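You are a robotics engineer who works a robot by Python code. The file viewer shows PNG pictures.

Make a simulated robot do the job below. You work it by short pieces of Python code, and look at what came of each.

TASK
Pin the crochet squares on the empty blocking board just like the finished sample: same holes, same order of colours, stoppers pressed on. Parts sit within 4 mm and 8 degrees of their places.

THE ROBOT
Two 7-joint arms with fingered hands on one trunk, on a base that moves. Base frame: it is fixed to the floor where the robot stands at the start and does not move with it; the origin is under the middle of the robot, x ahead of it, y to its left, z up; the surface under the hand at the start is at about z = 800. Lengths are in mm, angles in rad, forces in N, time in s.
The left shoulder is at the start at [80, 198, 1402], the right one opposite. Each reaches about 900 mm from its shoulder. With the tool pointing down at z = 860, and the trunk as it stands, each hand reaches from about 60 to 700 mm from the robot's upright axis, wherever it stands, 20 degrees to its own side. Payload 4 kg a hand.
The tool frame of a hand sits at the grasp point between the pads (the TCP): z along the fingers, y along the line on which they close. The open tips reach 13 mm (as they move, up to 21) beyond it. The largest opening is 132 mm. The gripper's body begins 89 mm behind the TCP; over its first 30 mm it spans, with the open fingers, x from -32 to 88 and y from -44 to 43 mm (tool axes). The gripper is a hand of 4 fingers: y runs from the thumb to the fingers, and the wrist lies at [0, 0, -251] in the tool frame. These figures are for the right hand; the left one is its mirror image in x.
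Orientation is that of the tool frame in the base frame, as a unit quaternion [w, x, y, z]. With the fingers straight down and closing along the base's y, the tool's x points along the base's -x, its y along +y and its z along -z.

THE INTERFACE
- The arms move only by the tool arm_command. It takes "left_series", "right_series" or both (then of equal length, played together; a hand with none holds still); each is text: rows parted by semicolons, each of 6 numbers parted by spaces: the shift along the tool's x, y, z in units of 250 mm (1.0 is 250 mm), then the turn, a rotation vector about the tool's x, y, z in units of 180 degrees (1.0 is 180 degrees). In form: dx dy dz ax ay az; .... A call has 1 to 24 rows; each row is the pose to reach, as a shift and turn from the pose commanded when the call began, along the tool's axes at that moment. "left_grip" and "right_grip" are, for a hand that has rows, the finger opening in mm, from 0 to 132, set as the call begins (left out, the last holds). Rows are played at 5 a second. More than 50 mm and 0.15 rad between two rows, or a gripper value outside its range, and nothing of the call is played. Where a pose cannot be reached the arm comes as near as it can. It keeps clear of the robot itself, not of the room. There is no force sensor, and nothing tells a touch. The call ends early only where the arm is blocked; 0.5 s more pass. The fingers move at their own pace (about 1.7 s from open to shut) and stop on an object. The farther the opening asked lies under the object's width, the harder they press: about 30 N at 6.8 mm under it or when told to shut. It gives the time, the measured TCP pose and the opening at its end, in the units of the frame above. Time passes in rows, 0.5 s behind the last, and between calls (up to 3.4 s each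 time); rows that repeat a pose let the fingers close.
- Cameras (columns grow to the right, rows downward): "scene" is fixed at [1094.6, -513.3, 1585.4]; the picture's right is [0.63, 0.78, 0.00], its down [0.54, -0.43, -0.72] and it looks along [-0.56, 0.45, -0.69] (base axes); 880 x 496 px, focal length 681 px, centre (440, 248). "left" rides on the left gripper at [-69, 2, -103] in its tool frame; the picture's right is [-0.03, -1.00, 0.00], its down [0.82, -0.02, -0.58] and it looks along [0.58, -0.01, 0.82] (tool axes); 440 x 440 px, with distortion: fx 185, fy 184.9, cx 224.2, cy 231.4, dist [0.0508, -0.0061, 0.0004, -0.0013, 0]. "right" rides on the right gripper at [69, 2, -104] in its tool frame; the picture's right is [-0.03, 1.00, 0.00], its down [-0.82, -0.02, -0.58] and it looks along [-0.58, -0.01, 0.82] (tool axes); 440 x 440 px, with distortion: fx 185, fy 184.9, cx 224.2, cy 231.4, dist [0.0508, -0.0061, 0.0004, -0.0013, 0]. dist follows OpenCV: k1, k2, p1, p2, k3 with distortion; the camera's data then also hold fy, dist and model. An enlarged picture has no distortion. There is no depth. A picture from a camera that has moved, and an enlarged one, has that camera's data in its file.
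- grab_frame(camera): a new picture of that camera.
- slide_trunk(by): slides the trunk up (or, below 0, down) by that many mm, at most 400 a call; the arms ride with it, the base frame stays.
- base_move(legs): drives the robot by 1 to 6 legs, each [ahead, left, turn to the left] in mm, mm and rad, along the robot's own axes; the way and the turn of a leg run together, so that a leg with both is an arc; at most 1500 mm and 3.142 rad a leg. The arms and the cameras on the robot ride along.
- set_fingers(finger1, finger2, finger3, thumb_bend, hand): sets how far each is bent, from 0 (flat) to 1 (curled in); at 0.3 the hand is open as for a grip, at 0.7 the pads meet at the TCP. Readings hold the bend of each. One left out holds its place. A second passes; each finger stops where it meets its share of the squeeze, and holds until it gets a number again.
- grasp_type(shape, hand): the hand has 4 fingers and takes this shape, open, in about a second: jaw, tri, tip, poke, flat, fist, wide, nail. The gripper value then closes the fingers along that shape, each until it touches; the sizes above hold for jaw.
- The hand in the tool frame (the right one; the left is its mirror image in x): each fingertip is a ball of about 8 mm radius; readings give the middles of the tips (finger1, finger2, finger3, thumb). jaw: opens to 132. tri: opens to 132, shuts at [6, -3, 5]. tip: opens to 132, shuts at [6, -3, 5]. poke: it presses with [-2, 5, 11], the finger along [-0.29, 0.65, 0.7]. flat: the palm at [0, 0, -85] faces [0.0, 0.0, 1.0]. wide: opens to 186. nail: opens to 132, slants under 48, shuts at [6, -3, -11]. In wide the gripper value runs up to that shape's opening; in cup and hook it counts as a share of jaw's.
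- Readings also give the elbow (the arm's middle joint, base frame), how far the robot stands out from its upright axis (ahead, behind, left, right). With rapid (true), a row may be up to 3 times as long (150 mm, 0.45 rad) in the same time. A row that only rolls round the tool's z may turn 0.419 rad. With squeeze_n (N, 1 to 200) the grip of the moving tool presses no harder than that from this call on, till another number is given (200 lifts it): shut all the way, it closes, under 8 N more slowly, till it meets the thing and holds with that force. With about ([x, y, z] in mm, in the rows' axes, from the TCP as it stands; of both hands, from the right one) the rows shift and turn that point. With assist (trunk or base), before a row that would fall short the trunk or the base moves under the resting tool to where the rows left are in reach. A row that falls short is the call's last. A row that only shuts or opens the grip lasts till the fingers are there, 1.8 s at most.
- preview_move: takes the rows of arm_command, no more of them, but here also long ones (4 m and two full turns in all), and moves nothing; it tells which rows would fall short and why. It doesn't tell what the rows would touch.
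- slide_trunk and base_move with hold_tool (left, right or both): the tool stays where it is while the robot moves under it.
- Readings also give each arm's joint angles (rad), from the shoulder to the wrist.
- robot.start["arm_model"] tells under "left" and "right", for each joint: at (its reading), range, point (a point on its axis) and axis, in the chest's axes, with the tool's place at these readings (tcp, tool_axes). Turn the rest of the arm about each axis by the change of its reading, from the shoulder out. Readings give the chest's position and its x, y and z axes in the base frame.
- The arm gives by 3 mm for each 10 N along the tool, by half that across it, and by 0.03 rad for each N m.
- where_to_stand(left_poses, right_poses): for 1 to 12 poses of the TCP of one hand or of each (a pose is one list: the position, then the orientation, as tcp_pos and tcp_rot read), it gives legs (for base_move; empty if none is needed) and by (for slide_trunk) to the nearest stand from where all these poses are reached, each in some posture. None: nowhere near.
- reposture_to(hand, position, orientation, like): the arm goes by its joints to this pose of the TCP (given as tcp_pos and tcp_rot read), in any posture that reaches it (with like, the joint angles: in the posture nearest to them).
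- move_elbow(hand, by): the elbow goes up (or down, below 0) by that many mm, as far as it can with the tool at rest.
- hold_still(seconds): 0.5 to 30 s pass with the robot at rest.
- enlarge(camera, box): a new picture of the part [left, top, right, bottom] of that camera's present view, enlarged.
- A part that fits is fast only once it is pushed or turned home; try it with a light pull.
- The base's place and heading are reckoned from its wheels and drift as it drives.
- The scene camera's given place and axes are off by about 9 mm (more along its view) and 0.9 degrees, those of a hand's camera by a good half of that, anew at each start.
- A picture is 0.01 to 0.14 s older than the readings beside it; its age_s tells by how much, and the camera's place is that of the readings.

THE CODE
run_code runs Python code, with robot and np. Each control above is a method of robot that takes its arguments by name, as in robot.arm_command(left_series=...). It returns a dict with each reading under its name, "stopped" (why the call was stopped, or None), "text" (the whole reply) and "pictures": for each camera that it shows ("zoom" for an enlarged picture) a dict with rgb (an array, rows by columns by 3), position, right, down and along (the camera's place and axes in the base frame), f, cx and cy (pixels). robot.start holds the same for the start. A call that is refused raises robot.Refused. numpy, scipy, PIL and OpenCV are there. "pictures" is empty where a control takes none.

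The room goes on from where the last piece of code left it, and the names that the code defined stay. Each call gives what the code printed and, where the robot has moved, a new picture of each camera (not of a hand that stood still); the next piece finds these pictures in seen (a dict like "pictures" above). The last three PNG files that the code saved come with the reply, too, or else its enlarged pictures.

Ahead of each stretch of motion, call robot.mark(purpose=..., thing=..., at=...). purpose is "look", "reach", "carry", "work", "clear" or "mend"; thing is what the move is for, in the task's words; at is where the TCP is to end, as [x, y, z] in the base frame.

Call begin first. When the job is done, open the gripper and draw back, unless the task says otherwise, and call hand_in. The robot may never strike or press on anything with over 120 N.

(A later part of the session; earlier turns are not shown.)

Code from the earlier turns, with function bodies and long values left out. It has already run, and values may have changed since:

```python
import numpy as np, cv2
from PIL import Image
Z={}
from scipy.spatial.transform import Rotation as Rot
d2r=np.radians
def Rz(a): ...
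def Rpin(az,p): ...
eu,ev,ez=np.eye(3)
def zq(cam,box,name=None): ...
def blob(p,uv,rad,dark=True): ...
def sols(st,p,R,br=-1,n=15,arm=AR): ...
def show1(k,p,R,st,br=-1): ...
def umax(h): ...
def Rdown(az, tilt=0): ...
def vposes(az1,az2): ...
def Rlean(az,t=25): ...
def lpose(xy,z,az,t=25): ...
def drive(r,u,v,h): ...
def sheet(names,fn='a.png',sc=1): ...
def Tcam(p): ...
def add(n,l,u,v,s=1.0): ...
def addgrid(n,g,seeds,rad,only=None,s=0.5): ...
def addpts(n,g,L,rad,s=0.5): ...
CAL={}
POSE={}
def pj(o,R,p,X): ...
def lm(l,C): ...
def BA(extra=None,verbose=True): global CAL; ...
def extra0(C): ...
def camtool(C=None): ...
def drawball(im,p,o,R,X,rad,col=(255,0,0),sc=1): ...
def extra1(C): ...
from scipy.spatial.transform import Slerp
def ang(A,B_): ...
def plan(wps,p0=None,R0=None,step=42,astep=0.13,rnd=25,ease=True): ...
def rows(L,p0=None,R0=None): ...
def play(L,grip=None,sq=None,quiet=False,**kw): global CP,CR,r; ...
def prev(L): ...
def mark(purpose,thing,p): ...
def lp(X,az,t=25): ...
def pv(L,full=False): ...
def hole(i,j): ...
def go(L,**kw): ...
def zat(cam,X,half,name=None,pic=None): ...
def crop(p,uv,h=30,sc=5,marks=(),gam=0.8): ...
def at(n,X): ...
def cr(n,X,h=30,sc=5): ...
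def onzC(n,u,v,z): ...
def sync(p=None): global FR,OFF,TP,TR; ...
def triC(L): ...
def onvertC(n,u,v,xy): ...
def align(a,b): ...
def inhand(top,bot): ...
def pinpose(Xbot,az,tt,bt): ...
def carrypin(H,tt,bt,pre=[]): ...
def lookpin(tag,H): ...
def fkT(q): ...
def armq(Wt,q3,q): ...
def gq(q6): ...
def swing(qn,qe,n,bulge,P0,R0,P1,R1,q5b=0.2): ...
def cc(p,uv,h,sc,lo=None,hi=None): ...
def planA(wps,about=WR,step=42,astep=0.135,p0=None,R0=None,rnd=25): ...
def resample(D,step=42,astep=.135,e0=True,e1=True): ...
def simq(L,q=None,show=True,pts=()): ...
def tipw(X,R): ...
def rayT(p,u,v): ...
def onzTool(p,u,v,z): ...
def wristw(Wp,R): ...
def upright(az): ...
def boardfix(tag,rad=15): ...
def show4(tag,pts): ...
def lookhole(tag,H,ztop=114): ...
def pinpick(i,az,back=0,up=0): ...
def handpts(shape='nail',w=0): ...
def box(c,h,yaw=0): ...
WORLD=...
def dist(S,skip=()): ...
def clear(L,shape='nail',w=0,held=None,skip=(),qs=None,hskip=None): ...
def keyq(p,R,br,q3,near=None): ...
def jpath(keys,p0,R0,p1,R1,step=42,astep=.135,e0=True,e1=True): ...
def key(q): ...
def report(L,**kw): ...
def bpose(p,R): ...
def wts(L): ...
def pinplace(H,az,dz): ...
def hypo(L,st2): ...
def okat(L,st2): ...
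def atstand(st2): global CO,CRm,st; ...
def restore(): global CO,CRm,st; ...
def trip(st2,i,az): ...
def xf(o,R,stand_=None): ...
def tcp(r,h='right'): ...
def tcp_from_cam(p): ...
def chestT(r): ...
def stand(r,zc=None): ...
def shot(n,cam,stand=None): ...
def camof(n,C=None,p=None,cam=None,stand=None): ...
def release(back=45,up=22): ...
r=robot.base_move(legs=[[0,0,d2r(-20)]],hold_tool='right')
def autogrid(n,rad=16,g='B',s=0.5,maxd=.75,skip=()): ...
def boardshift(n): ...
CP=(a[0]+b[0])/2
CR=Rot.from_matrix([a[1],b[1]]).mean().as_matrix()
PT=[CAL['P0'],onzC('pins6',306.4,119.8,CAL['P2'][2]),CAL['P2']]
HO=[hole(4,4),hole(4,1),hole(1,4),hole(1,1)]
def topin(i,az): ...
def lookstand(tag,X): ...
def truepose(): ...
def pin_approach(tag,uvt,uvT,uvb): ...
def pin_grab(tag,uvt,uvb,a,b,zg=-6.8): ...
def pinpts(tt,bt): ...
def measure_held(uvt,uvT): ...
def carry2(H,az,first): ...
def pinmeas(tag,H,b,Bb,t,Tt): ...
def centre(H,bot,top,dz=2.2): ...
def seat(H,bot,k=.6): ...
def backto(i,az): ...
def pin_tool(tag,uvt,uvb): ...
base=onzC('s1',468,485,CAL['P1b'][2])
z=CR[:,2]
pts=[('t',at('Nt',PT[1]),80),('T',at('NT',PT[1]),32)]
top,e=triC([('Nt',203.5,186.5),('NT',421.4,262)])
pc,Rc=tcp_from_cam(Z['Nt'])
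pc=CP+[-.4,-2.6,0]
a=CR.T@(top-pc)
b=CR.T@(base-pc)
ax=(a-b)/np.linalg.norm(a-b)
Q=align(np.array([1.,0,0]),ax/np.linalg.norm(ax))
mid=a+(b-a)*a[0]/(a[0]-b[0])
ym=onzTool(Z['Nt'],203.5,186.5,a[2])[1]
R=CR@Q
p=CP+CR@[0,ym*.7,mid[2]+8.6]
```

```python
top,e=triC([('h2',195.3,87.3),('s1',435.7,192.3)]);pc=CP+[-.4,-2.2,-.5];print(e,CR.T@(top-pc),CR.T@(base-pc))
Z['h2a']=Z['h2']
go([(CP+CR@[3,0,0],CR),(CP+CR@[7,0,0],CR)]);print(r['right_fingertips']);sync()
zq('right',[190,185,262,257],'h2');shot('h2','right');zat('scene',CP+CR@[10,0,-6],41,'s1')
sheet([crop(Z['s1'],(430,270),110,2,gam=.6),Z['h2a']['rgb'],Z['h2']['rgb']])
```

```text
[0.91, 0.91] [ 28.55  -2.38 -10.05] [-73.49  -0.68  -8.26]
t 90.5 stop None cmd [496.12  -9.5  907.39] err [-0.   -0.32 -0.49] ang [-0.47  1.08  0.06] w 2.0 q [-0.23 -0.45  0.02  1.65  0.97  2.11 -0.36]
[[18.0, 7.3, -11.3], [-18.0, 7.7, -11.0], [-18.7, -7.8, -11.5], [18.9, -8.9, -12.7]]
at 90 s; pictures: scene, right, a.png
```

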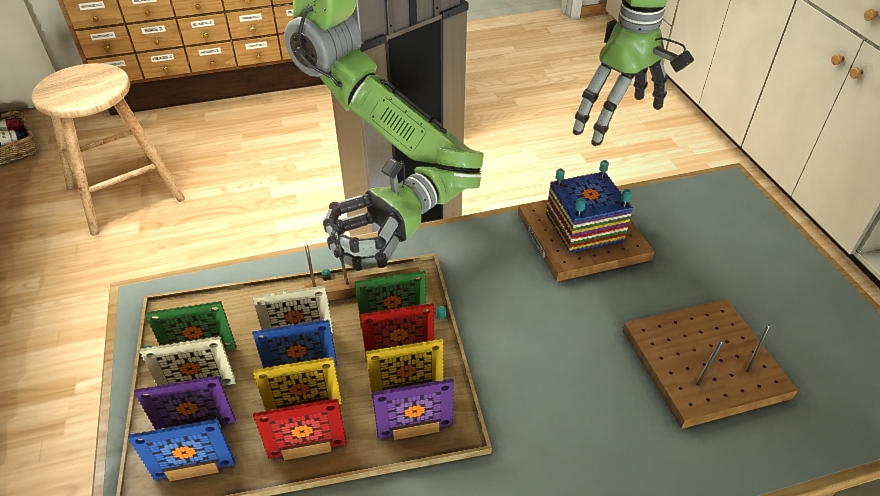

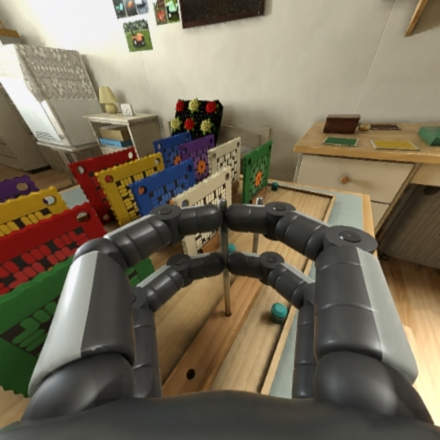

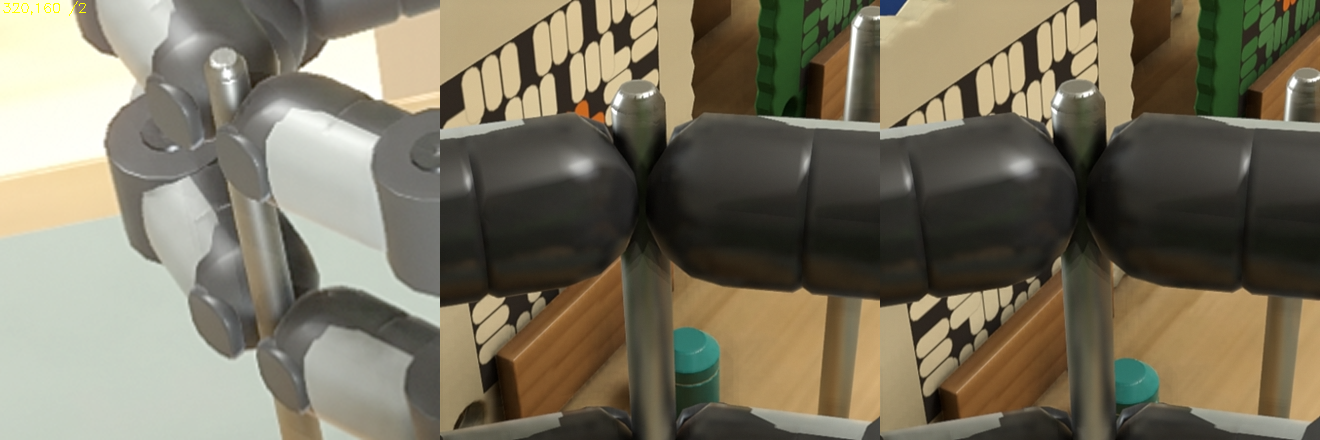

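```python
tt=np.array([28.5,-1.3,-9.6]);bt=np.array([-83.5,0,-8.5])
WORLD.pop('pin1')
def carry3(H,az,first,mid):
    Re=upright(az);zc=925
    W=first+[(np.array([555,198,zc]),Rpin(-16,0),50)]+mid+[(*tipw(H+[-10,-24,18],upright(az-7)),25),tipw(H+[0,0,4.5],Re)]
    D0=[(CP+[0,0,z-CP[2]],CR) for z in (914,921)]
    return D0+planA(W,p0=D0[-1][0],step=40,astep=.13)
L=carry3(HO[2],55,[(np.array([490,95,925]),Rpin(-48,0),30)],[(np.array([660,300,927]),Rpin(13,0),60),(np.array([705,410,927]),Rpin(36,0),40)])
print(len(L),clear(L,held=pinpts(tt,bt),qs=simq(L,show=False)))
mark('carry','pin',L[-1][0]);go(L);sync();print(r['right_fingertips'])
lookhole('O',HO[2],117)
```

```text
20 [(32, 'pin0', 2, 'holder'), (32, 'pin0', 9, 'holder'), (42, 'g3', 9, 'holder'), (52, 'g3', 11, 'holder'), (54, 'g3', 13, 'holder'), (51, 'g3', 13, 'holder'), (52, 'g3', 23, 'tray'), (51, 'g3', 24, 'tray'), (56, 'g3', 37, 'table'), (55, 'stack', 37, 'table'), (48, 'stack', 38, 'table'), (42, 'stack', 38, 'table'), (38, 'stack', 39, 'table'), (29, 'stack', 39, 'table'), (22, 'stack', 27, 'board'), (17, 'stack', 18, 'board'), (13, 'stack', 18, 'board'), (0, 'stack', 16, 'board'), (4, 'stack', 8, 'board'), (13, 'stack', 2, 'board')]
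t 95.0 stop None cmd [726.89 510.09 910.46] err [-1.77 -0.04 -2.56] ang [-1.36 -2.79 -3.5 ] w 1.5 q [-0.09  0.29 -0.07  0.96 -1.05  0.67  2.2 ]
[[17.0, 6.5, -11.4], [-17.5, 7.4, -10.4], [-18.7, -7.8, -11.5], [18.5, -8.5, -11.9]]
boardfix 12 [ 0.66 -1.3   0.86  0.8   0.9   4.79] rms 0.6114091153253057
true [-0.53 -0.22 -1.16]
[('b', array([214.8 , 223.97]), 40), ('B', array([438.82, 249.47]), 32), ('t', array([209.72, 227.41]), 80), ('T', array([439.59, 246.64]), 32)]
at 95 s; pictures: scene, right, a.png
```

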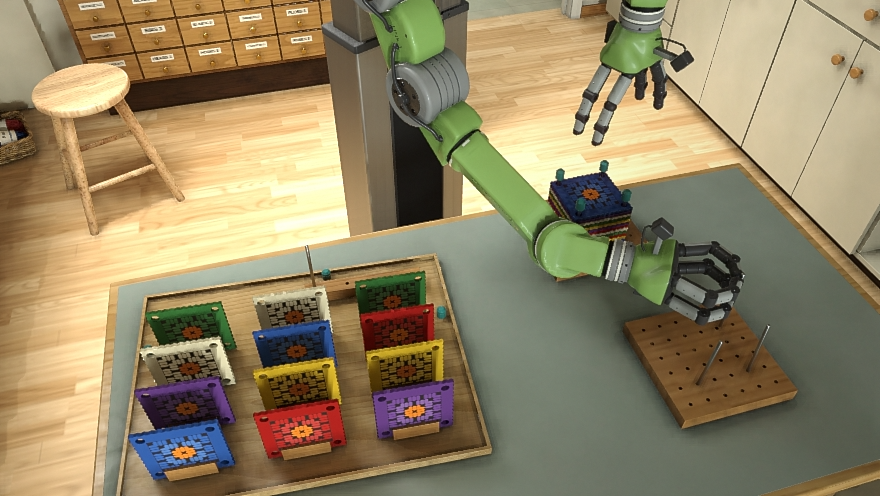

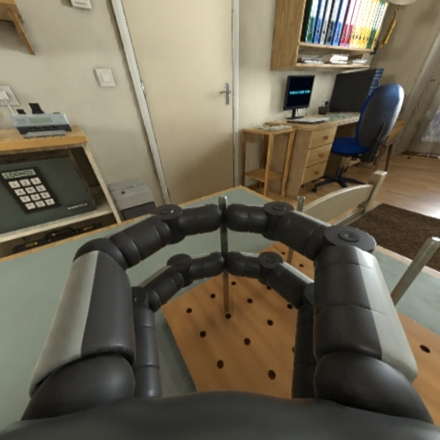

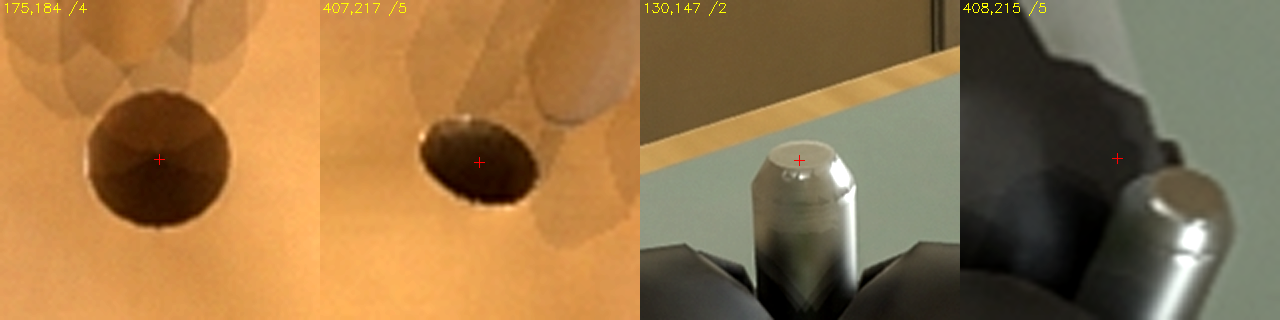

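```python
zq('scene',[490,160,690,300],'s2');shot('s2','scene')
d=[]
for ij in [(0,0),(1,0),(2,0),(3,0),(0,1)]:
    q=at('s2',lm(('S',*ij),CAL));b=blob(Z['s2'],q,11)
    if b is not None: print(ij,b[:2]+.5-q)
bot,top=pinmeas('O',HO[2],(175+125/4,184+42/4),(407+(569-320)/5,217+105/5),(130+(801-640)/2,147+154/2),(408+(1189-960)/5,215+192/5))
def centre(H,bot,top,dz=2.2,yaw=0,k=.85):
    Q=Rz(d2r(yaw))@align(top-bot,ez);R=Q@CR;tg=H+[0,0,dz];tg=bot+(tg-bot)*[k,k,1];p=tg+Q@(CP-bot);sl=Slerp([0,1],Rot.from_matrix([CR,R]))
    go([(CP+(p-CP)*x,sl(x).as_matrix()) for x in ((.45,.85,1,1) if yaw else (.7,1,1))]);sync()
mark('work','pin',CP+[0,0,-22]);centre(HO[2],bot,top,yaw=5);lookhole('P',HO[2],114);sheet(['s2'],'b.png')
```

```text
tip [0.57 3.   3.88] [0.27, 0.27] top [  1.85   2.72 115.88] [0.04, 0.04]
t 96.1 stop None cmd [725.05 508.13 908.83] err [-0.72 -0.59 -1.13] ang [-1.53  1.03 -0.39] w 1.5 q [-0.04  0.33 -0.08  0.9  -1.23  0.81  2.25]
boardfix 10 [ 0.12 -2.15  0.83  0.28 -0.09  5.43] rms 0.10111115736819525
true [-0.23  0.07 -0.37]
[('b', array([214.2 , 213.15]), 40), ('B', array([438.82, 249.47]), 32), ('t', array([215.8 , 220.64]), 80), ('T', array([441.44, 249.89]), 32)]
at 96 s; pictures: scene, right, a.png, b.png
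```

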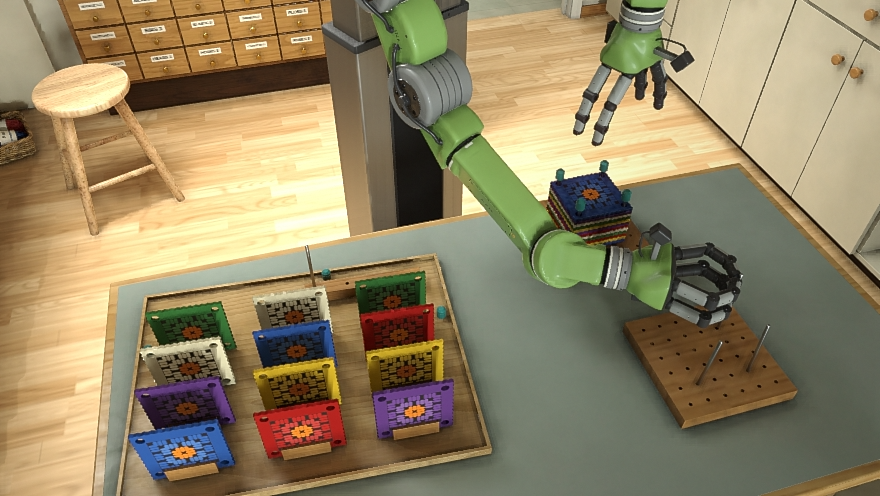

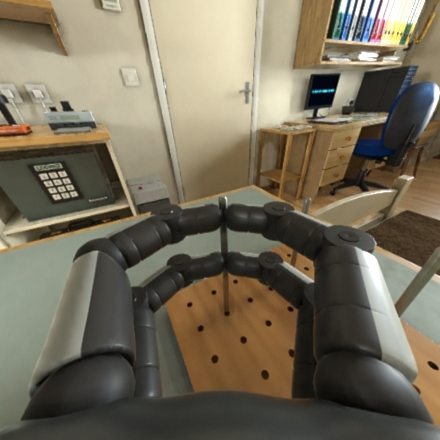

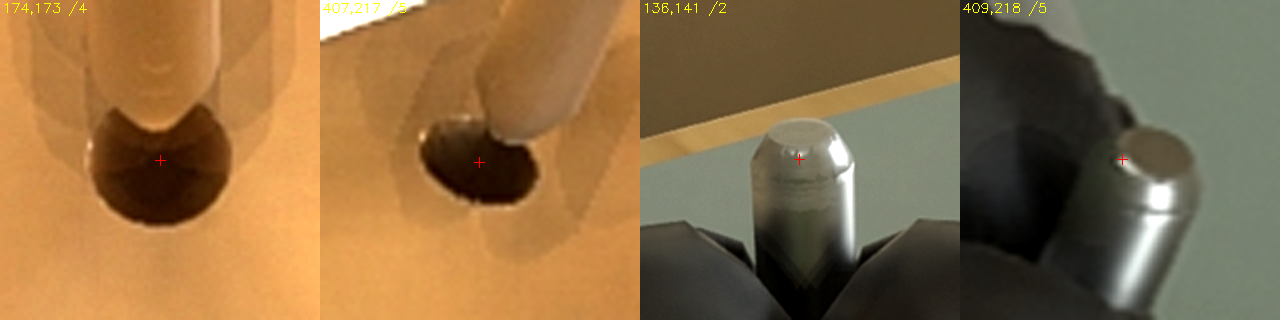

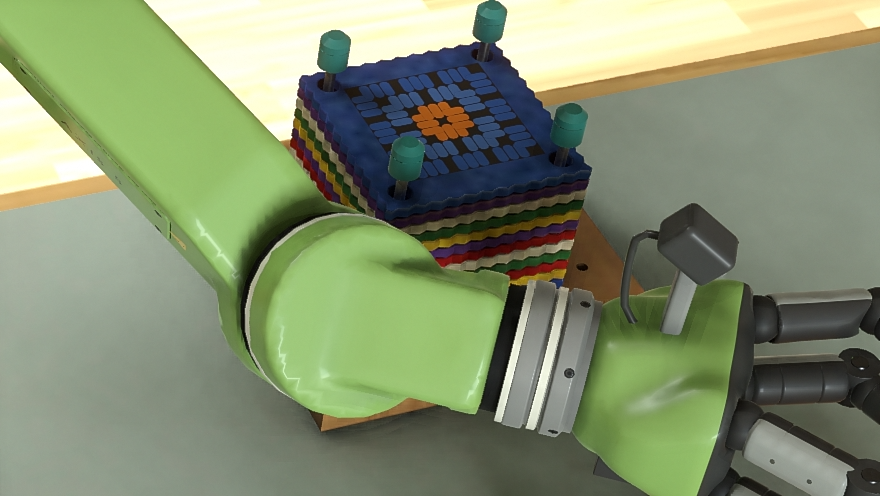

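```python
print('sample stopper',at('s2',np.r_[lm(('S',4,1),CAL)[:2],CAL['zb'][0]+102.3]))
bot,top=pinmeas('P',HO[2],(213.2,200),(446.6,241),(136+(800-640)/2,141+132/2),(409+(1157-960)/5,218+151/5))
d=HO[2]-bot
if np.hypot(*d[:2])<1.6:
    def seat(H,bot,k=.7):
        d=H-bot;hz=np.array([d[0],d[1],0])*k;p0=CP.copy();z0=d[2]
        go([(p0+hz+[0,0,z],CR) for z in (z0*.2,z0*.6,z0-1.5,z0-4.5,z0-8.5,z0-12.5,z0-16,z0-19)]);sync();print(r['right_fingertips'])
    seat(HO[2],bot);lookhole('Q',HO[2],95)
```

```text
sample stopper [409.99 141.48]
tip [0.19 0.68 3.03] [0.32, 0.32] top [  0.63   1.03 114.86] [0.02, 0.02]
t 98.0 stop None cmd [724.92 507.66 886.81] err [ 0.01 -2.04  0.49] ang [-0.47  1.96 -1.73] w 1.4 q [-0.04  0.42 -0.13  0.75 -1.15  0.89  2.08]
[[17.0, 6.5, -11.4], [-17.5, 7.4, -10.4], [-18.7, -7.8, -11.5], [18.5, -8.5, -11.9]]
boardfix 12 [ 0.14 -0.74  0.28 -0.05  1.79  2.59] rms 2.2644453618682654
true [-0.54 -0.76  1.85]
[('b', array([221.32, 219.55]), 40), ('B', array([438.82, 249.47]), 32), ('t', array([215.89, 217.04]), 80), ('T', array([439.78, 247.66]), 32)]
at 98 s; pictures: scene, right, a.png
```

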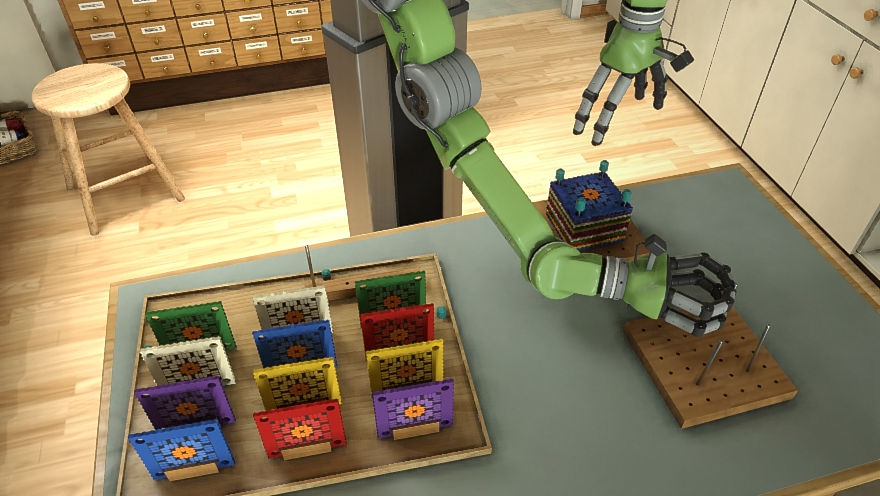

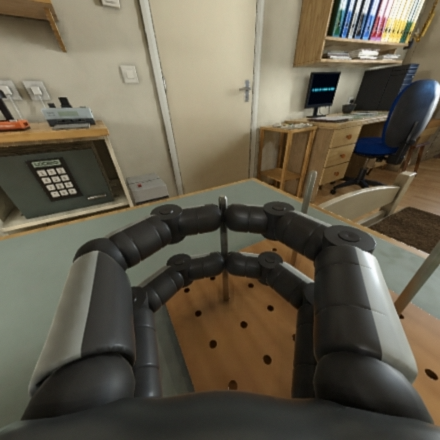

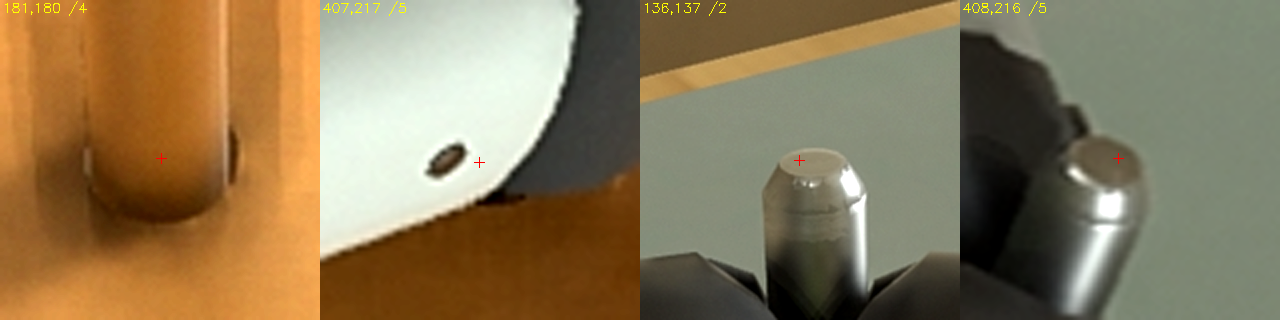

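```python
WORLD['bp2']=box([*HO[2][:2],870],[3,3,48])
def backto(i,az,mid):
    z=CR[:,2];D0=[(CP+[0,0,2],CR),(CP+[0,0,2]-3*z,CR),(CP+[0,0,8]-17*z,CR)]
    pe_,Re_=pinpick(i,az,back=45,up=6)
    W=mid+[(np.array([668,298,926]),Rpin(12,0),60),(np.array([555,198,922]),Rpin(-16,0),50),(np.array([488,100,908]),Rpin(-48,0),40),(pe_,Re_,15),pinpick(i,az,back=18)]
    return D0,planA(W,p0=D0[-1][0],step=46,astep=.14)
D0,L=backto(0,-68,[(*wristw([575,250,918],Rpin(52,0)),30)]);cl=clear(L,w=16,qs=simq(L,show=False));print(len(L),cl);t=pv(D0+L);print(t)
if 'every row' in t and min(c[0] for c in cl)>=12:
    mark('clear','pin',D0[-1][0]);play(D0,grip=16,quiet=True)
    mark('reach','pin',pinpick(0,-68)[0]);go(L);sync();lookstand('R',PT[0])
```

```text
18 [(25, 'bp2'), (44, 'stack'), (39, 'stack'), (35, 'stack'), (34, 'stack'), (35, 'stack'), (38, 'stack'), (41, 'stack'), (49, 'stack'), (55, 'table'), (50, 'g3'), (53, 'table'), (48, 'tray'), (44, 'table'), (35, 'table'), (28, 'table'), (22, 'tray'), (15, 'pin0')]
every row is in reach
t 103.2 stop None cmd [481.62 -38.93 889.33] err [-1.6   1.22  0.27] ang [-1.53  3.7  -3.37] w 14.4 q [-0.11 -0.41  0.03  1.49  0.91  2.12 -0.27]
[('t', array([218.89, 220.83]), 80), ('T', array([439.02, 247.48]), 32)]
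at 103 s; pictures: scene, right, a.png, b.png
```

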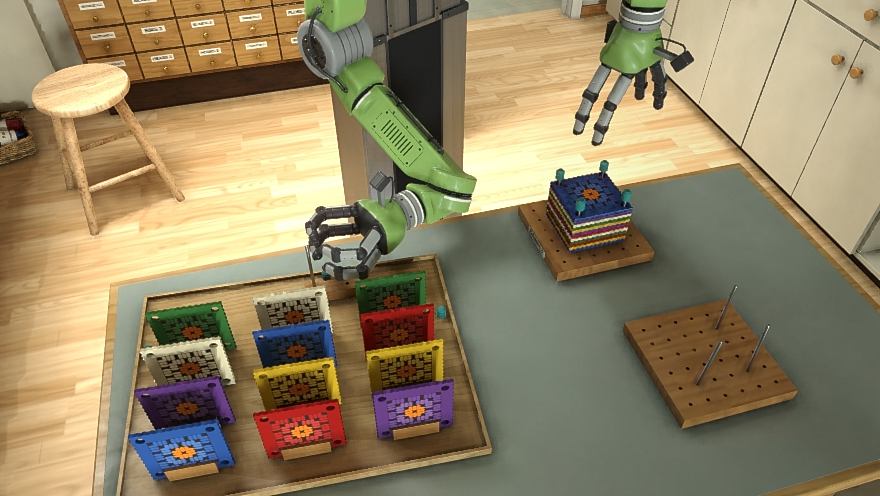

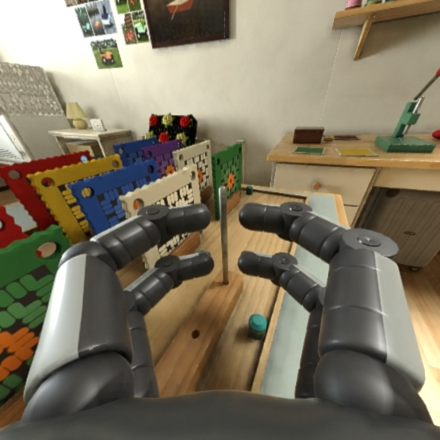

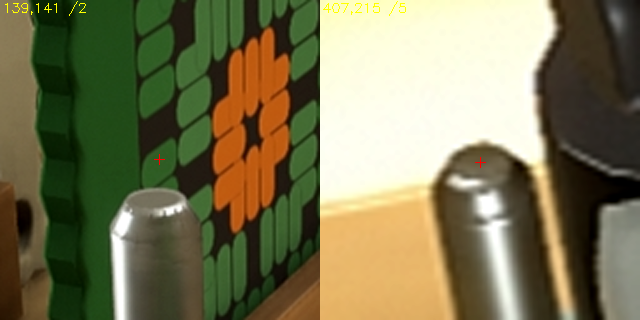

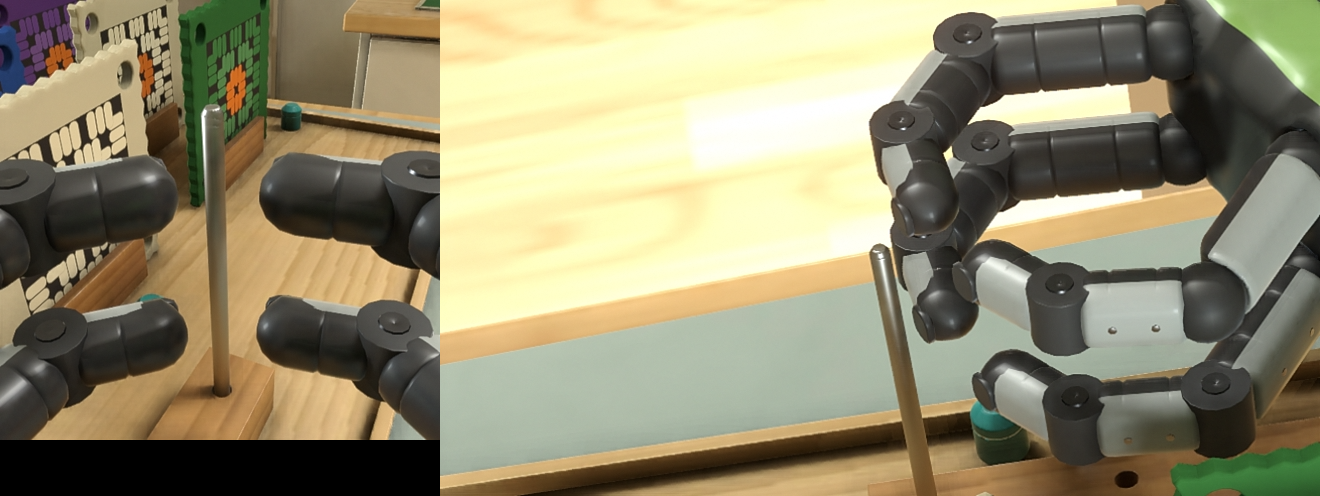

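```python
uvt,uvb=(139+155/2,141+198/2),(222,391)
top,base,a,b=pin_approach('R',uvt,(438.8,247.4),uvb)
o,d1=rayT(Z['Rt'],*uvt);_,d2=rayT(Z['Rw'],*uvb);v=CR.T@(CAL['P0']-CAL['P0b'])
k=np.linalg.lstsq(np.stack([d1,-d2],1),v,rcond=None)[0];a2,b2=o+d1*k[0],o+d2*k[1];print('hand cam with known lean',a2,b2)
a3=(a+[0,0,-1.2]+a2)/2;b3=(b+[0,0,0]+b2)/2;print(a3,b3)
NP=3
pin_grab('R',uvt,uvb,a3,b3,zg=-8.6)
zq('right',[190,185,262,257],'h2');shot('h2','right')
sheet([crop(Z['s1'],(430,270),110,3,gam=.6),cv2.resize(Z['h2']['rgb'],None,fx=1.5,fy=1.5)])
```

```text
top [485.28 -48.75 916.97] [0.82, 0.82] base [484.26 -44.58 827.09] in tool [27.92  0.03 12.45] [-61.97  -0.69   8.31] cam-cmd [-0.95  1.78 -0.26] read-cmd [-1.6   1.22  0.27]
hand cam with known lean [28.84 -0.49  8.54] [-61.98  -0.69   8.32]
[28.38 -0.23  9.9 ] [-61.98  -0.69   8.32]
y -0.5751963734652549 z 9.400208016299194
t 104.1 stop None cmd [488.89 -55.4  888.71] err [ 0.34 -0.23 -1.31] ang [-1.31  0.54 -4.36] w 14.4 q [ 0.01 -0.4   0.02  1.48  0.95  1.96 -0.17]
t 105.5 stop None cmd [488.89 -55.4  888.71] err [ 0.45  0.03 -1.21] ang [-1.85 -0.76 -1.37] w 1.9 q [ 0.01 -0.4   0.02  1.48  0.94  1.96 -0.17]
[[18.1, 7.5, -11.8], [-18.5, 7.7, -10.3], [-19.1, -6.9, -10.8], [18.4, -8.8, -11.4]]
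t 106.4 stop None cmd [488.89 -55.4  898.71] err [-1.91 -1.83 -1.81] ang [-1.31  0.54 -2.38] w 1.9 q [ 0.01 -0.43  0.04  1.52  0.94  1.96 -0.2 ]
[[18.1, 7.5, -11.8], [-18.5, 7.7, -10.3], [-19.1, -6.9, -10.8], [17.8, -8.5, -11.1]]
at 106 s; pictures: scene, right, a.png
```

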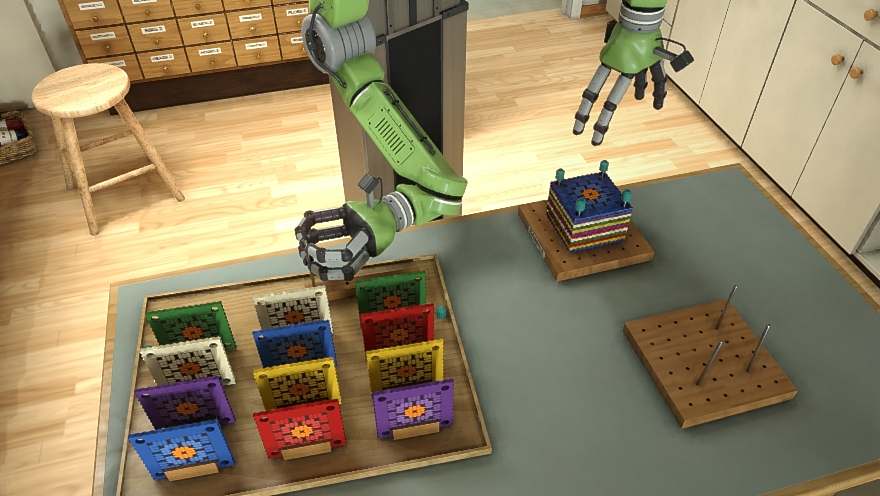

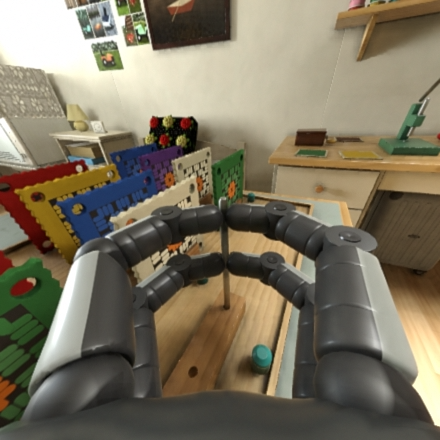

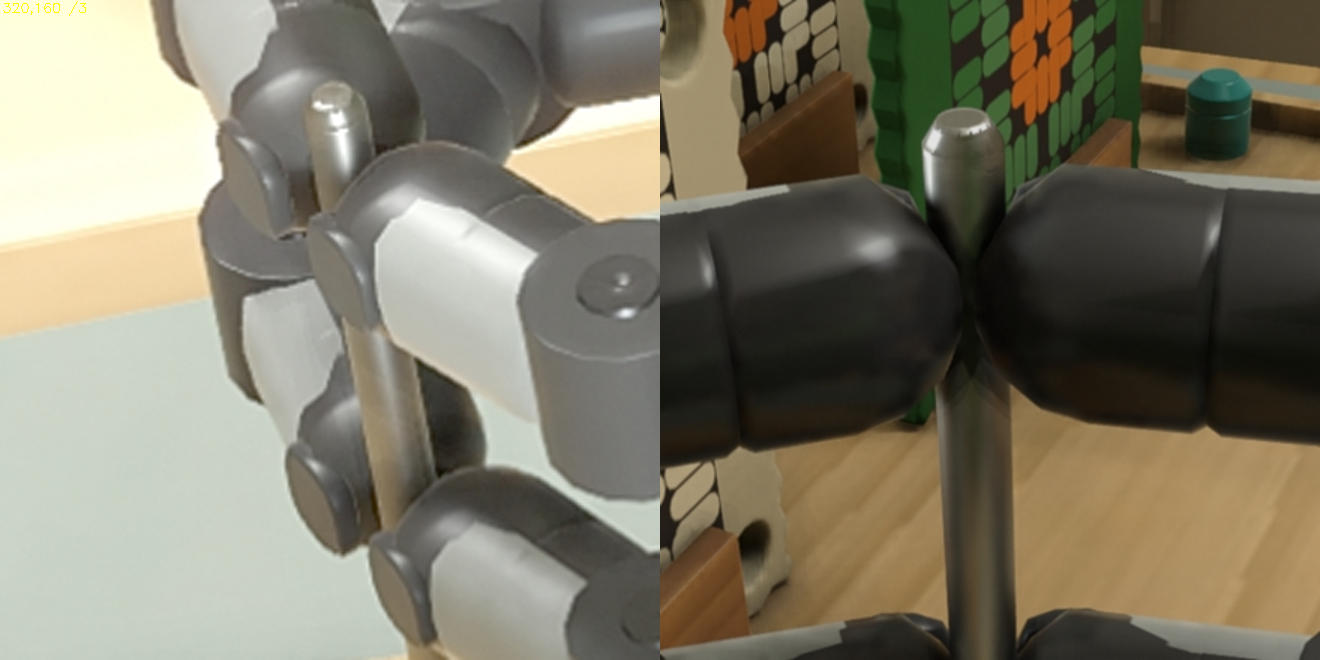

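```python
tt=np.array([28.5,-1.,-7.5]);bt=np.array([-83.5,0,-7.])
WORLD.pop('pin0')
def carry3(H,az,first,mid):
    Re=upright(az);zc=925
    W=first+[(np.array([555,198,zc]),Rpin(-16,0),50)]+mid+[(*tipw(H+[-10,-24,18],upright(az-7)),25),tipw(H+[0,0,5],Re)]
    D0=[(CP+[0,0,z-CP[2]],CR) for z in (905,913,921)]
    return D0+planA(W,p0=D0[-1][0],step=40,astep=.13)
L=carry3(HO[3],55,[(np.array([486,85,925]),Rpin(-52,0),30)],[(np.array([655,290,927]),Rpin(16,0),60)])
cl=clear(L,held=pinpts(tt,bt),qs=simq(L,show=False));print(len(L),cl)
assert min(c[0] for c in cl)>=12
mark('carry','pin',L[-1][0]);go(L);sync();print(r['right_fingertips'])
lookhole('S',HO[3],117)
```

```text
22 [(32, 'tray', -8, 'holder'), (35, 'g3', 0, 'holder'), (35, 'g3', 8, 'holder'), (38, 'g3', 9, 'holder'), (46, 'g3', 10, 'holder'), (54, 'stack', 11, 'holder'), (49, 'stack', 12, 'holder'), (47, 'g3', 12, 'holder'), (48, 'g3', 23, 'tray'), (48, 'g3', 23, 'tray'), (51, 'g3', 31, 'tray'), (59, 'table', 37, 'table'), (56, 'table', 38, 'table'), (56, 'table', 38, 'table'), (56, 'stack', 38, 'table'), (51, 'stack', 39, 'table'), (47, 'stack', 38, 'table'), (48, 'stack', 36, 'board'), (53, 'stack', 18, 'board'), (48, 'g3', 15, 'board'), (45, 'g3', 8, 'board'), (42, 'table', 3, 'board')]
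t 111.3 stop None cmd [725.73 430.6  911.02] err [ 0.11 -2.79  1.38] ang [-2.41  0.28 -0.78] w 1.5 q [ 0.11  0.11  0.02  1.08 -1.36  0.83  2.38]
[[18.1, 7.5, -11.8], [-17.7, 7.8, -12.1], [-18.2, -8.3, -12.0], [17.7, -7.7, -11.7]]
boardfix 16 [ 0.41 -1.    0.86  0.88  0.84  4.67] rms 2.027331174822774
true [-0.32 -2.68  1.29]
[('b', array([217.47, 225.33]), 40), ('B', array([441.2 , 247.51]), 32), ('t', array([215.18, 227.72]), 80), ('T', array([438.96, 245.46]), 32)]
at 111 s; pictures: scene, right, a.png
```

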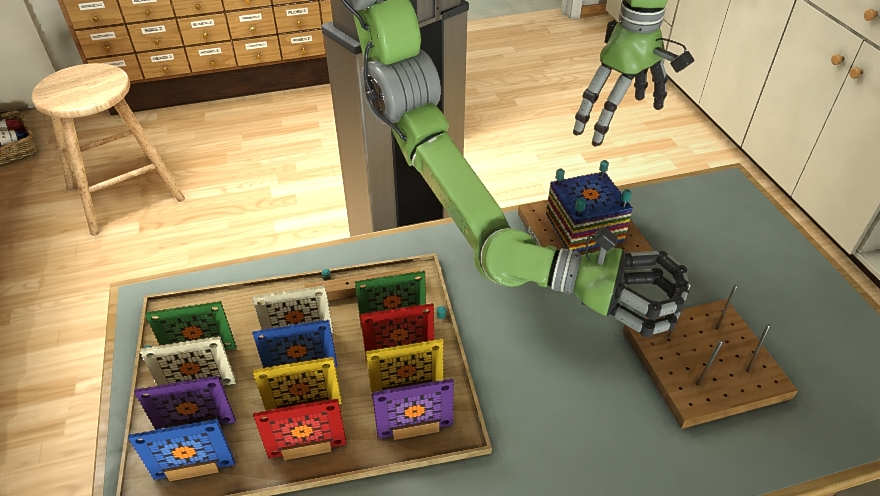

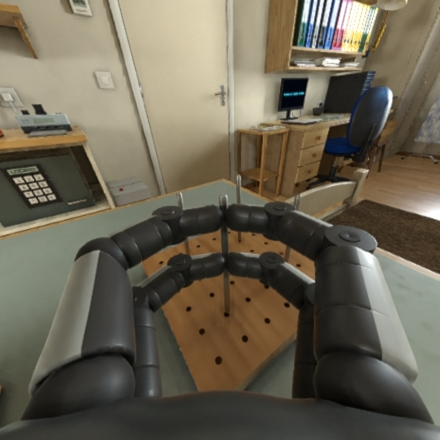

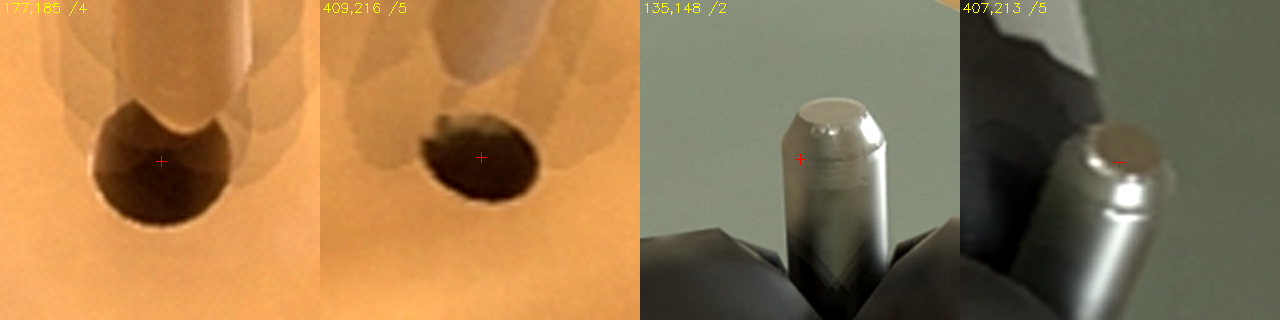

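```python
bot,top=pinmeas('S',HO[3],(177+185/4,185+111/4),(409+(473-320)/5,216+64/5),(135+(831-640)/2,148+111/2),(407+(1128-960)/5,213+150/5))
mark('work','pin',CP+[0,0,-24]);centre(HO[3],bot,top,dz=2.5);lookhole('U',HO[3],114)
```

```text
tip [-0.4  -2.3   7.25] [0.22, 0.22] top [  1.25  -1.01 119.45] [0.04, 0.04]
t 112.0 stop None cmd [724.87 431.62 906.42] err [-0.56 -1.74 -0.32] ang [-6.31  1.18 -0.48] w 1.6 q [ 0.1   0.14  0.    1.05 -1.31  0.85  2.3 ]
boardfix 13 [ 0.11 -1.23  0.74  1.34  0.61  4.62] rms 1.4926864832468978
true [-0.64 -1.36  1.14]
[('b', array([216.35, 223.03]), 40), ('B', array([441.2 , 247.51]), 32), ('t', array([216.59, 224.93]), 80), ('T', array([438.55, 248.79]), 32)]
at 112 s; pictures: scene, right, a.png
```

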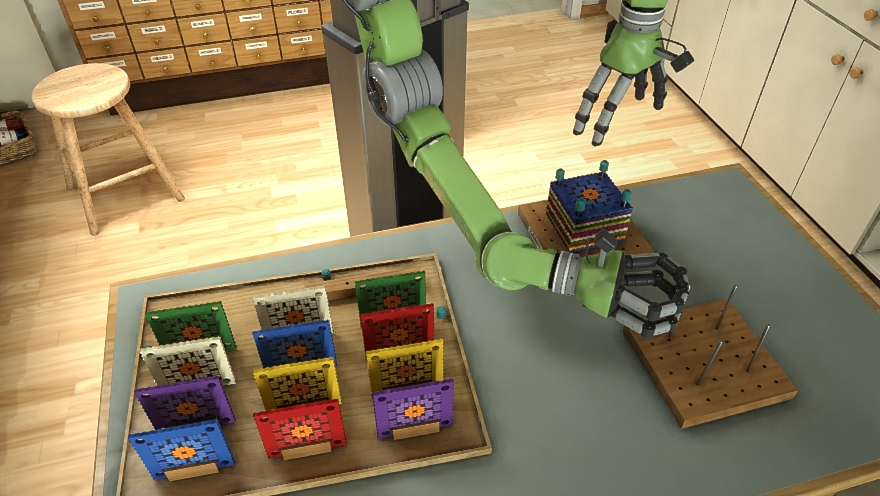

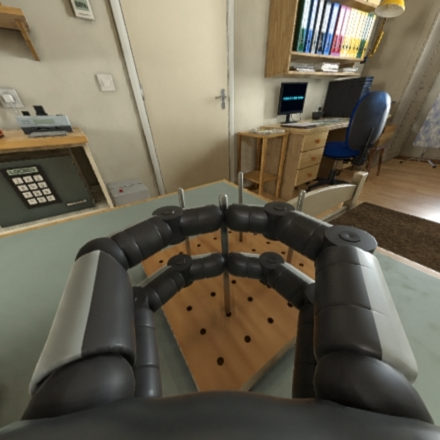

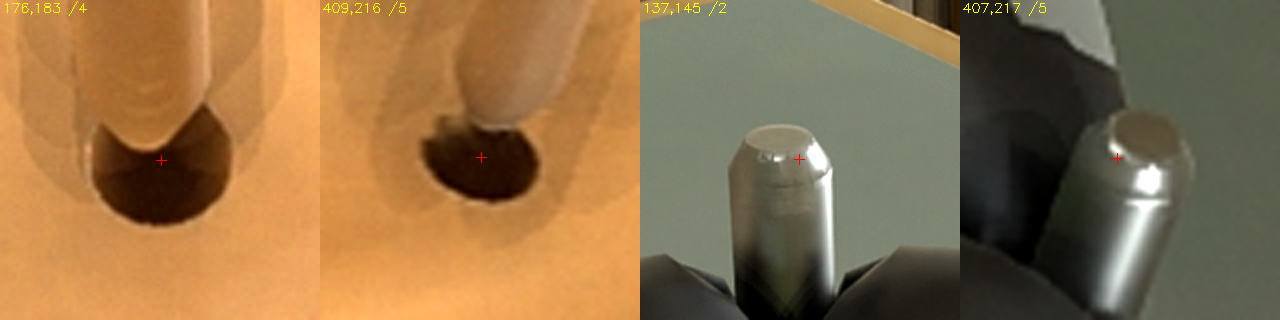

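```python
bot,top=pinmeas('U',HO[3],(176+145/4,183+129/4),(409+(497-320)/5,216+107/5),(137+(780-640)/2,145+138/2),(407+(1143-960)/5,217+135/5))
if np.hypot(*(HO[3]-bot)[:2])<1.6:
    seat(HO[3],bot);lookhole('V',HO[3],95)
```

```text
tip [-0.67  0.24  2.77] [0.25, 0.25] top [ -0.3    1.15 114.83] [0.04, 0.04]
t 113.9 stop None cmd [725.34 431.45 884.65] err [ 0.55 -1.45  1.05] ang [ 2.32 -2.76  0.88] w 1.0 q [ 0.1   0.23 -0.06  0.91 -1.23  0.92  2.15]
[[18.1, 7.5, -11.8], [-17.9, 7.1, -11.6], [-18.2, -8.3, -12.0], [17.8, -7.4, -11.1]]
boardfix 14 [ 0.49 -1.63  1.18  2.17 -0.97  4.3 ] rms 1.8356036562142246
true [ 0.37 -0.79  2.62]
[('b', array([212.69, 222.11]), 40), ('B', array([441.2 , 247.51]), 32), ('t', array([210.5, 229.8]), 80), ('T', array([441.02, 246.47]), 32)]
at 114 s; pictures: scene, right, a.png
```

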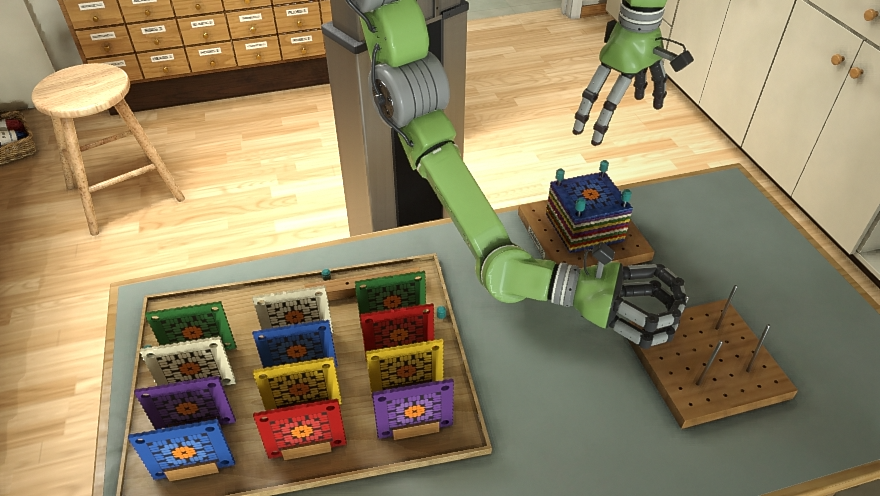

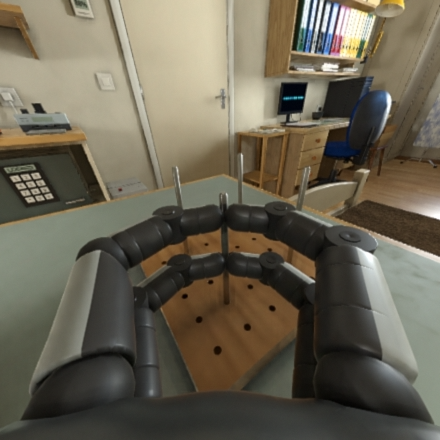

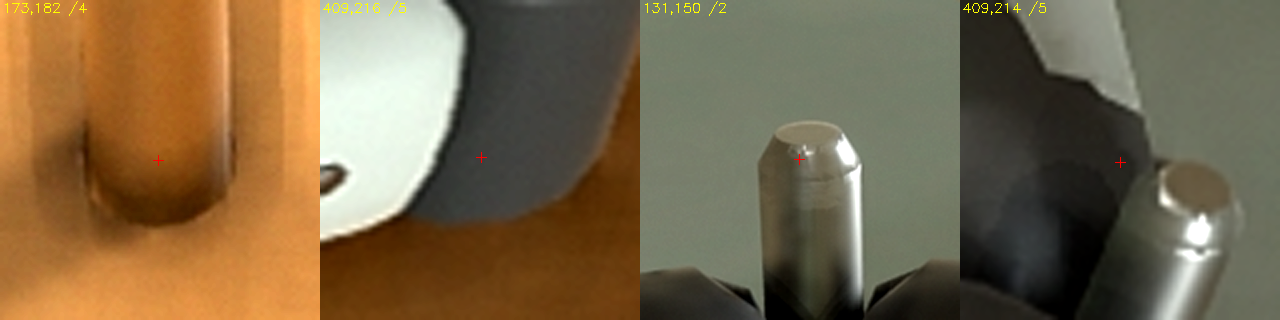

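```python
top=triC([('Vt',131+(809-640)/2,150+132/2),('VT',409+(1198-960)/5,214+185/5)])[0];print(top-HO[3])
ims=[]
for k in range(3):
    X=HO[k]+[0,0,95];zat('scene',X,41,'pt%d'%k);zat('right',X,37,'Vx'[:1]+str(k),FR);POSE['V%d'%k]='fixV'
    ims.append(np.vstack([cr('pt%d'%k,X,32,5),cr('V%d'%k,X,40,4)]))
sheet(ims)
```

```text
[ 2.23  2.51 95.05]
pt0 [798.8 503.1 917.6] [438.98 248.79]
V0 [798.8 503.1 917.6] [214.49 228.28]
pt1 [798.9 425.1 917.6] [439.6  250.59]
V1 [798.9 425.1 917.6] [213.79 231.15]
pt2 [720.8 503.  917.6] [439.78 247.66]
V2 [720.8 503.  917.6] [217.61 226.44]
at 114 s; pictures: a.png
```

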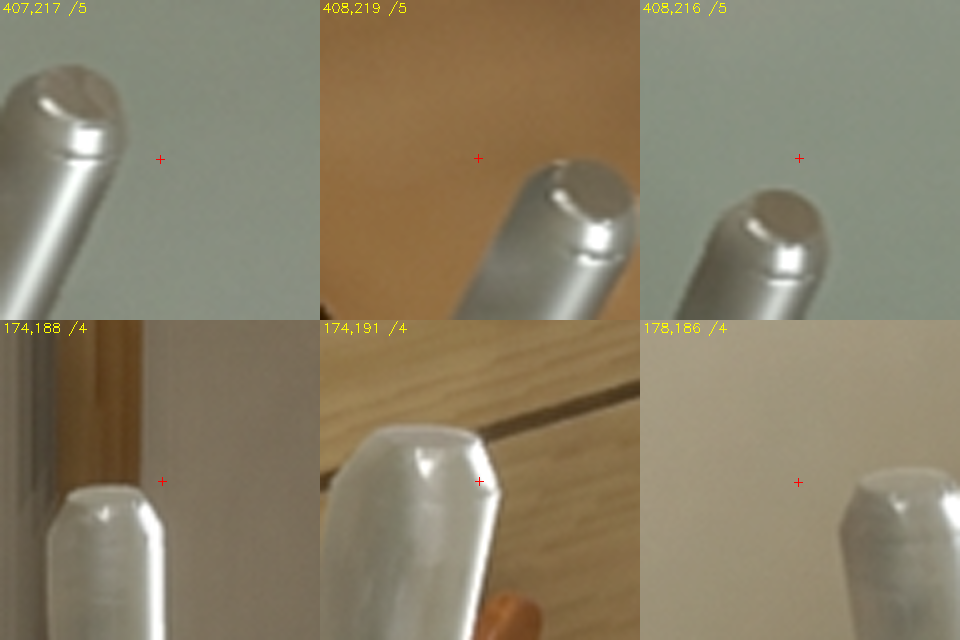

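```python
ZP=CAL['zb'][0]+95.0
obs={0:((407+76/5,217+91/5),(174+106/4,188+(495-320)/4)),1:((408+(596-320)/5,219+188/5),(174+(423-320)/4,191+(437-320)/4)),2:((408+(783-640)/5,216+216/5),(178+(907-640)/4,186+(480-320)/4))}
for k,(a,b) in obs.items():
    X,e=triC([('pt%d'%k,*a),('V%d'%k,*b)]);print(k,X-HO[k],e,onzC('pt%d'%k,*a,ZP)-HO[k])
```

```text
0 [-4.1  -1.28 95.16] [0.04, 0.04] [-4.17 -1.19 95.  ]
1 [ 2.71  3.87 95.05] [0.05, 0.05] [ 2.72  3.84 95.  ]
2 [ 2.94 -2.74 95.08] [0.0, 0.0] [ 2.89 -2.68 95.  ]
at 114 s; pictures: none, as the robot has not moved
```

```python
WORLD['bp3']=box([*HO[3][:2],870],[3,3,48])
z=CR[:,2];D0=[(CP+[0,0,2],CR),(CP+[0,0,2]-1*z,CR),(CP+[0,0,6]-14*z,CR),(CP+[0,0,30]-38*z,CR),(CP+[0,0,62]-52*z,CR),(CP+[0,0,80]-56*z,CR)]
print(clear(D0,w=16,qs=simq(D0,show=False)))
mark('clear','pin',D0[-1][0]);go(D0,grip=16)
ims=[]
for k in range(4):
    X=HO[k]+[0,0,95];zat('scene',X,41,'pt%d'%k);ims.append(cr('pt%d'%k,X,40,4))
sheet(ims)
```

```text
[(4, 'bp3'), (4, 'bp3'), (12, 'bp3'), (17, 'g3'), (14, 'g3'), (21, 'g3')]
t 115.6 stop None cmd [693.22 385.58 963.89] err [ 0.75 -1.24 -0.79] ang [-1.23  1.66 -1.82] w 15.5 q [ 0.21 -0.15  0.17  1.39 -1.6   0.88  2.65]
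pt0 [798.8 503.1 917.6] [438.98 248.79]
pt1 [798.9 425.1 917.6] [439.6  250.59]
pt2 [720.8 503.  917.6] [439.78 247.66]
pt3 [720.9 425.  917.6] [441.02 246.47]
at 116 s; pictures: scene, right, a.png
```

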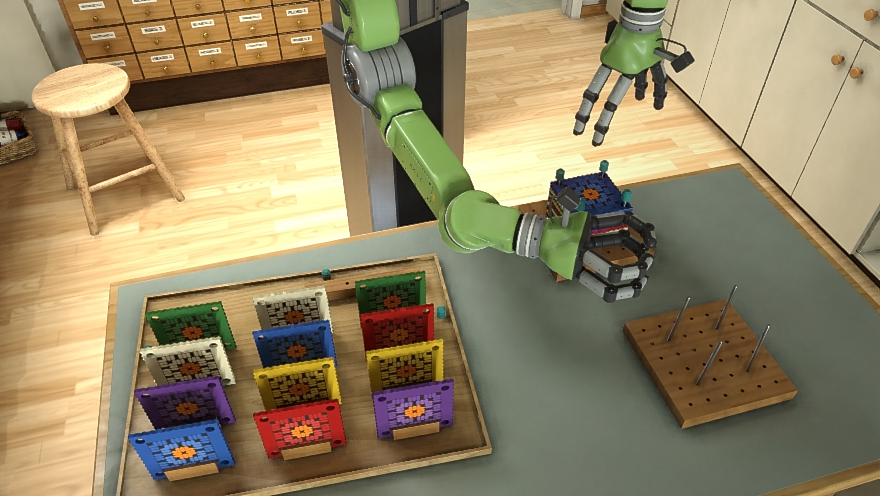

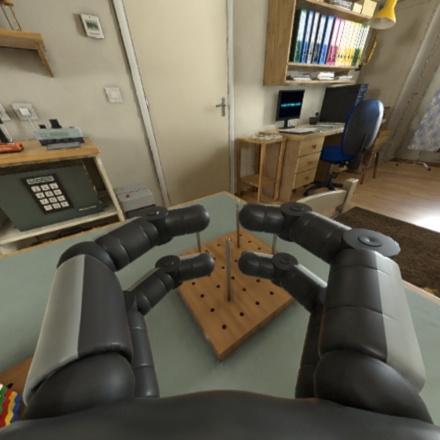

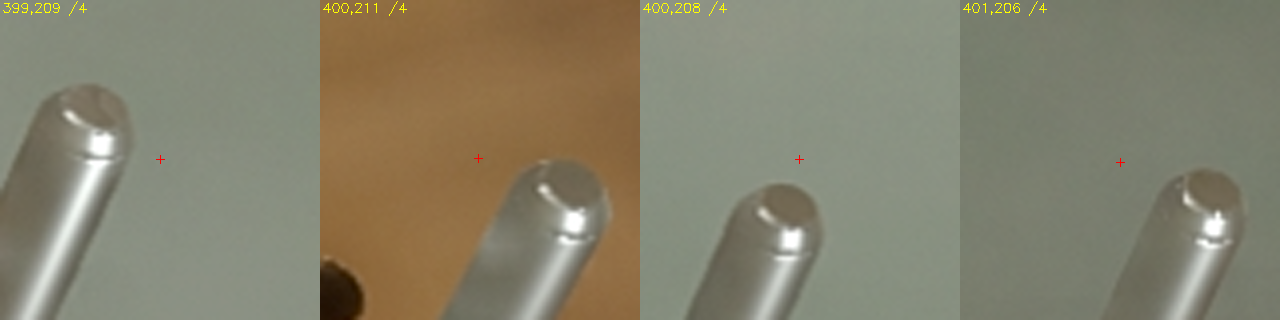

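```python
PX=3.0;HALF=54
def rectify(n,c,e1,e2,half=HALF,px=PX):
    g=(np.arange(int(2*half*px))+.5)/px-half;a,b=np.meshgrid(g,g);X=c+a[...,None]*e1+b[...,None]*e2
    uv=pj(*camof(n),Z[n],X.reshape(-1,3)).reshape(*a.shape,2)-.5
    return cv2.remap(Z[n]['rgb'],uv[...,0].astype(np.float32),uv[...,1].astype(np.float32),cv2.INTER_LINEAR)
def orange(im):
    h=cv2.cvtColor(im,cv2.COLOR_RGB2HSV).astype(int);return (h[...,0]>=6)&(h[...,0]<=18)&(h[...,1]>140)&(h[...,2]>70)
shot('sample2','scene');m=orange(Z['sample2']['rgb']);m[:80]=0;m[180:]=0;m[:,:380]=0;m[:,510:]=0;yy,xx=np.nonzero(m)
cS=np.r_[CAL['gS'][:2],0];X=onvertC('sample2',xx.mean()+.5,yy.mean()+.5,cS);print('sample top',X,X[2]-CAL['zb'][0],(X[2]-CAL['zb'][0])/12)
zat('scene',X,41,'stop');Qs=Rz(CAL['gS'][2]/1000)
im=rectify('stop',X,Qs@eu,Qs@ev);Image.fromarray(cv2.resize(im,None,fx=2.5,fy=2.5,interpolation=cv2.INTER_CUBIC)).save('a.png')
```

```text
sample top [469.03 407.36 895.7 ] 73.14541508846958 6.095451257372464
at 116 s; pictures: a.png
```

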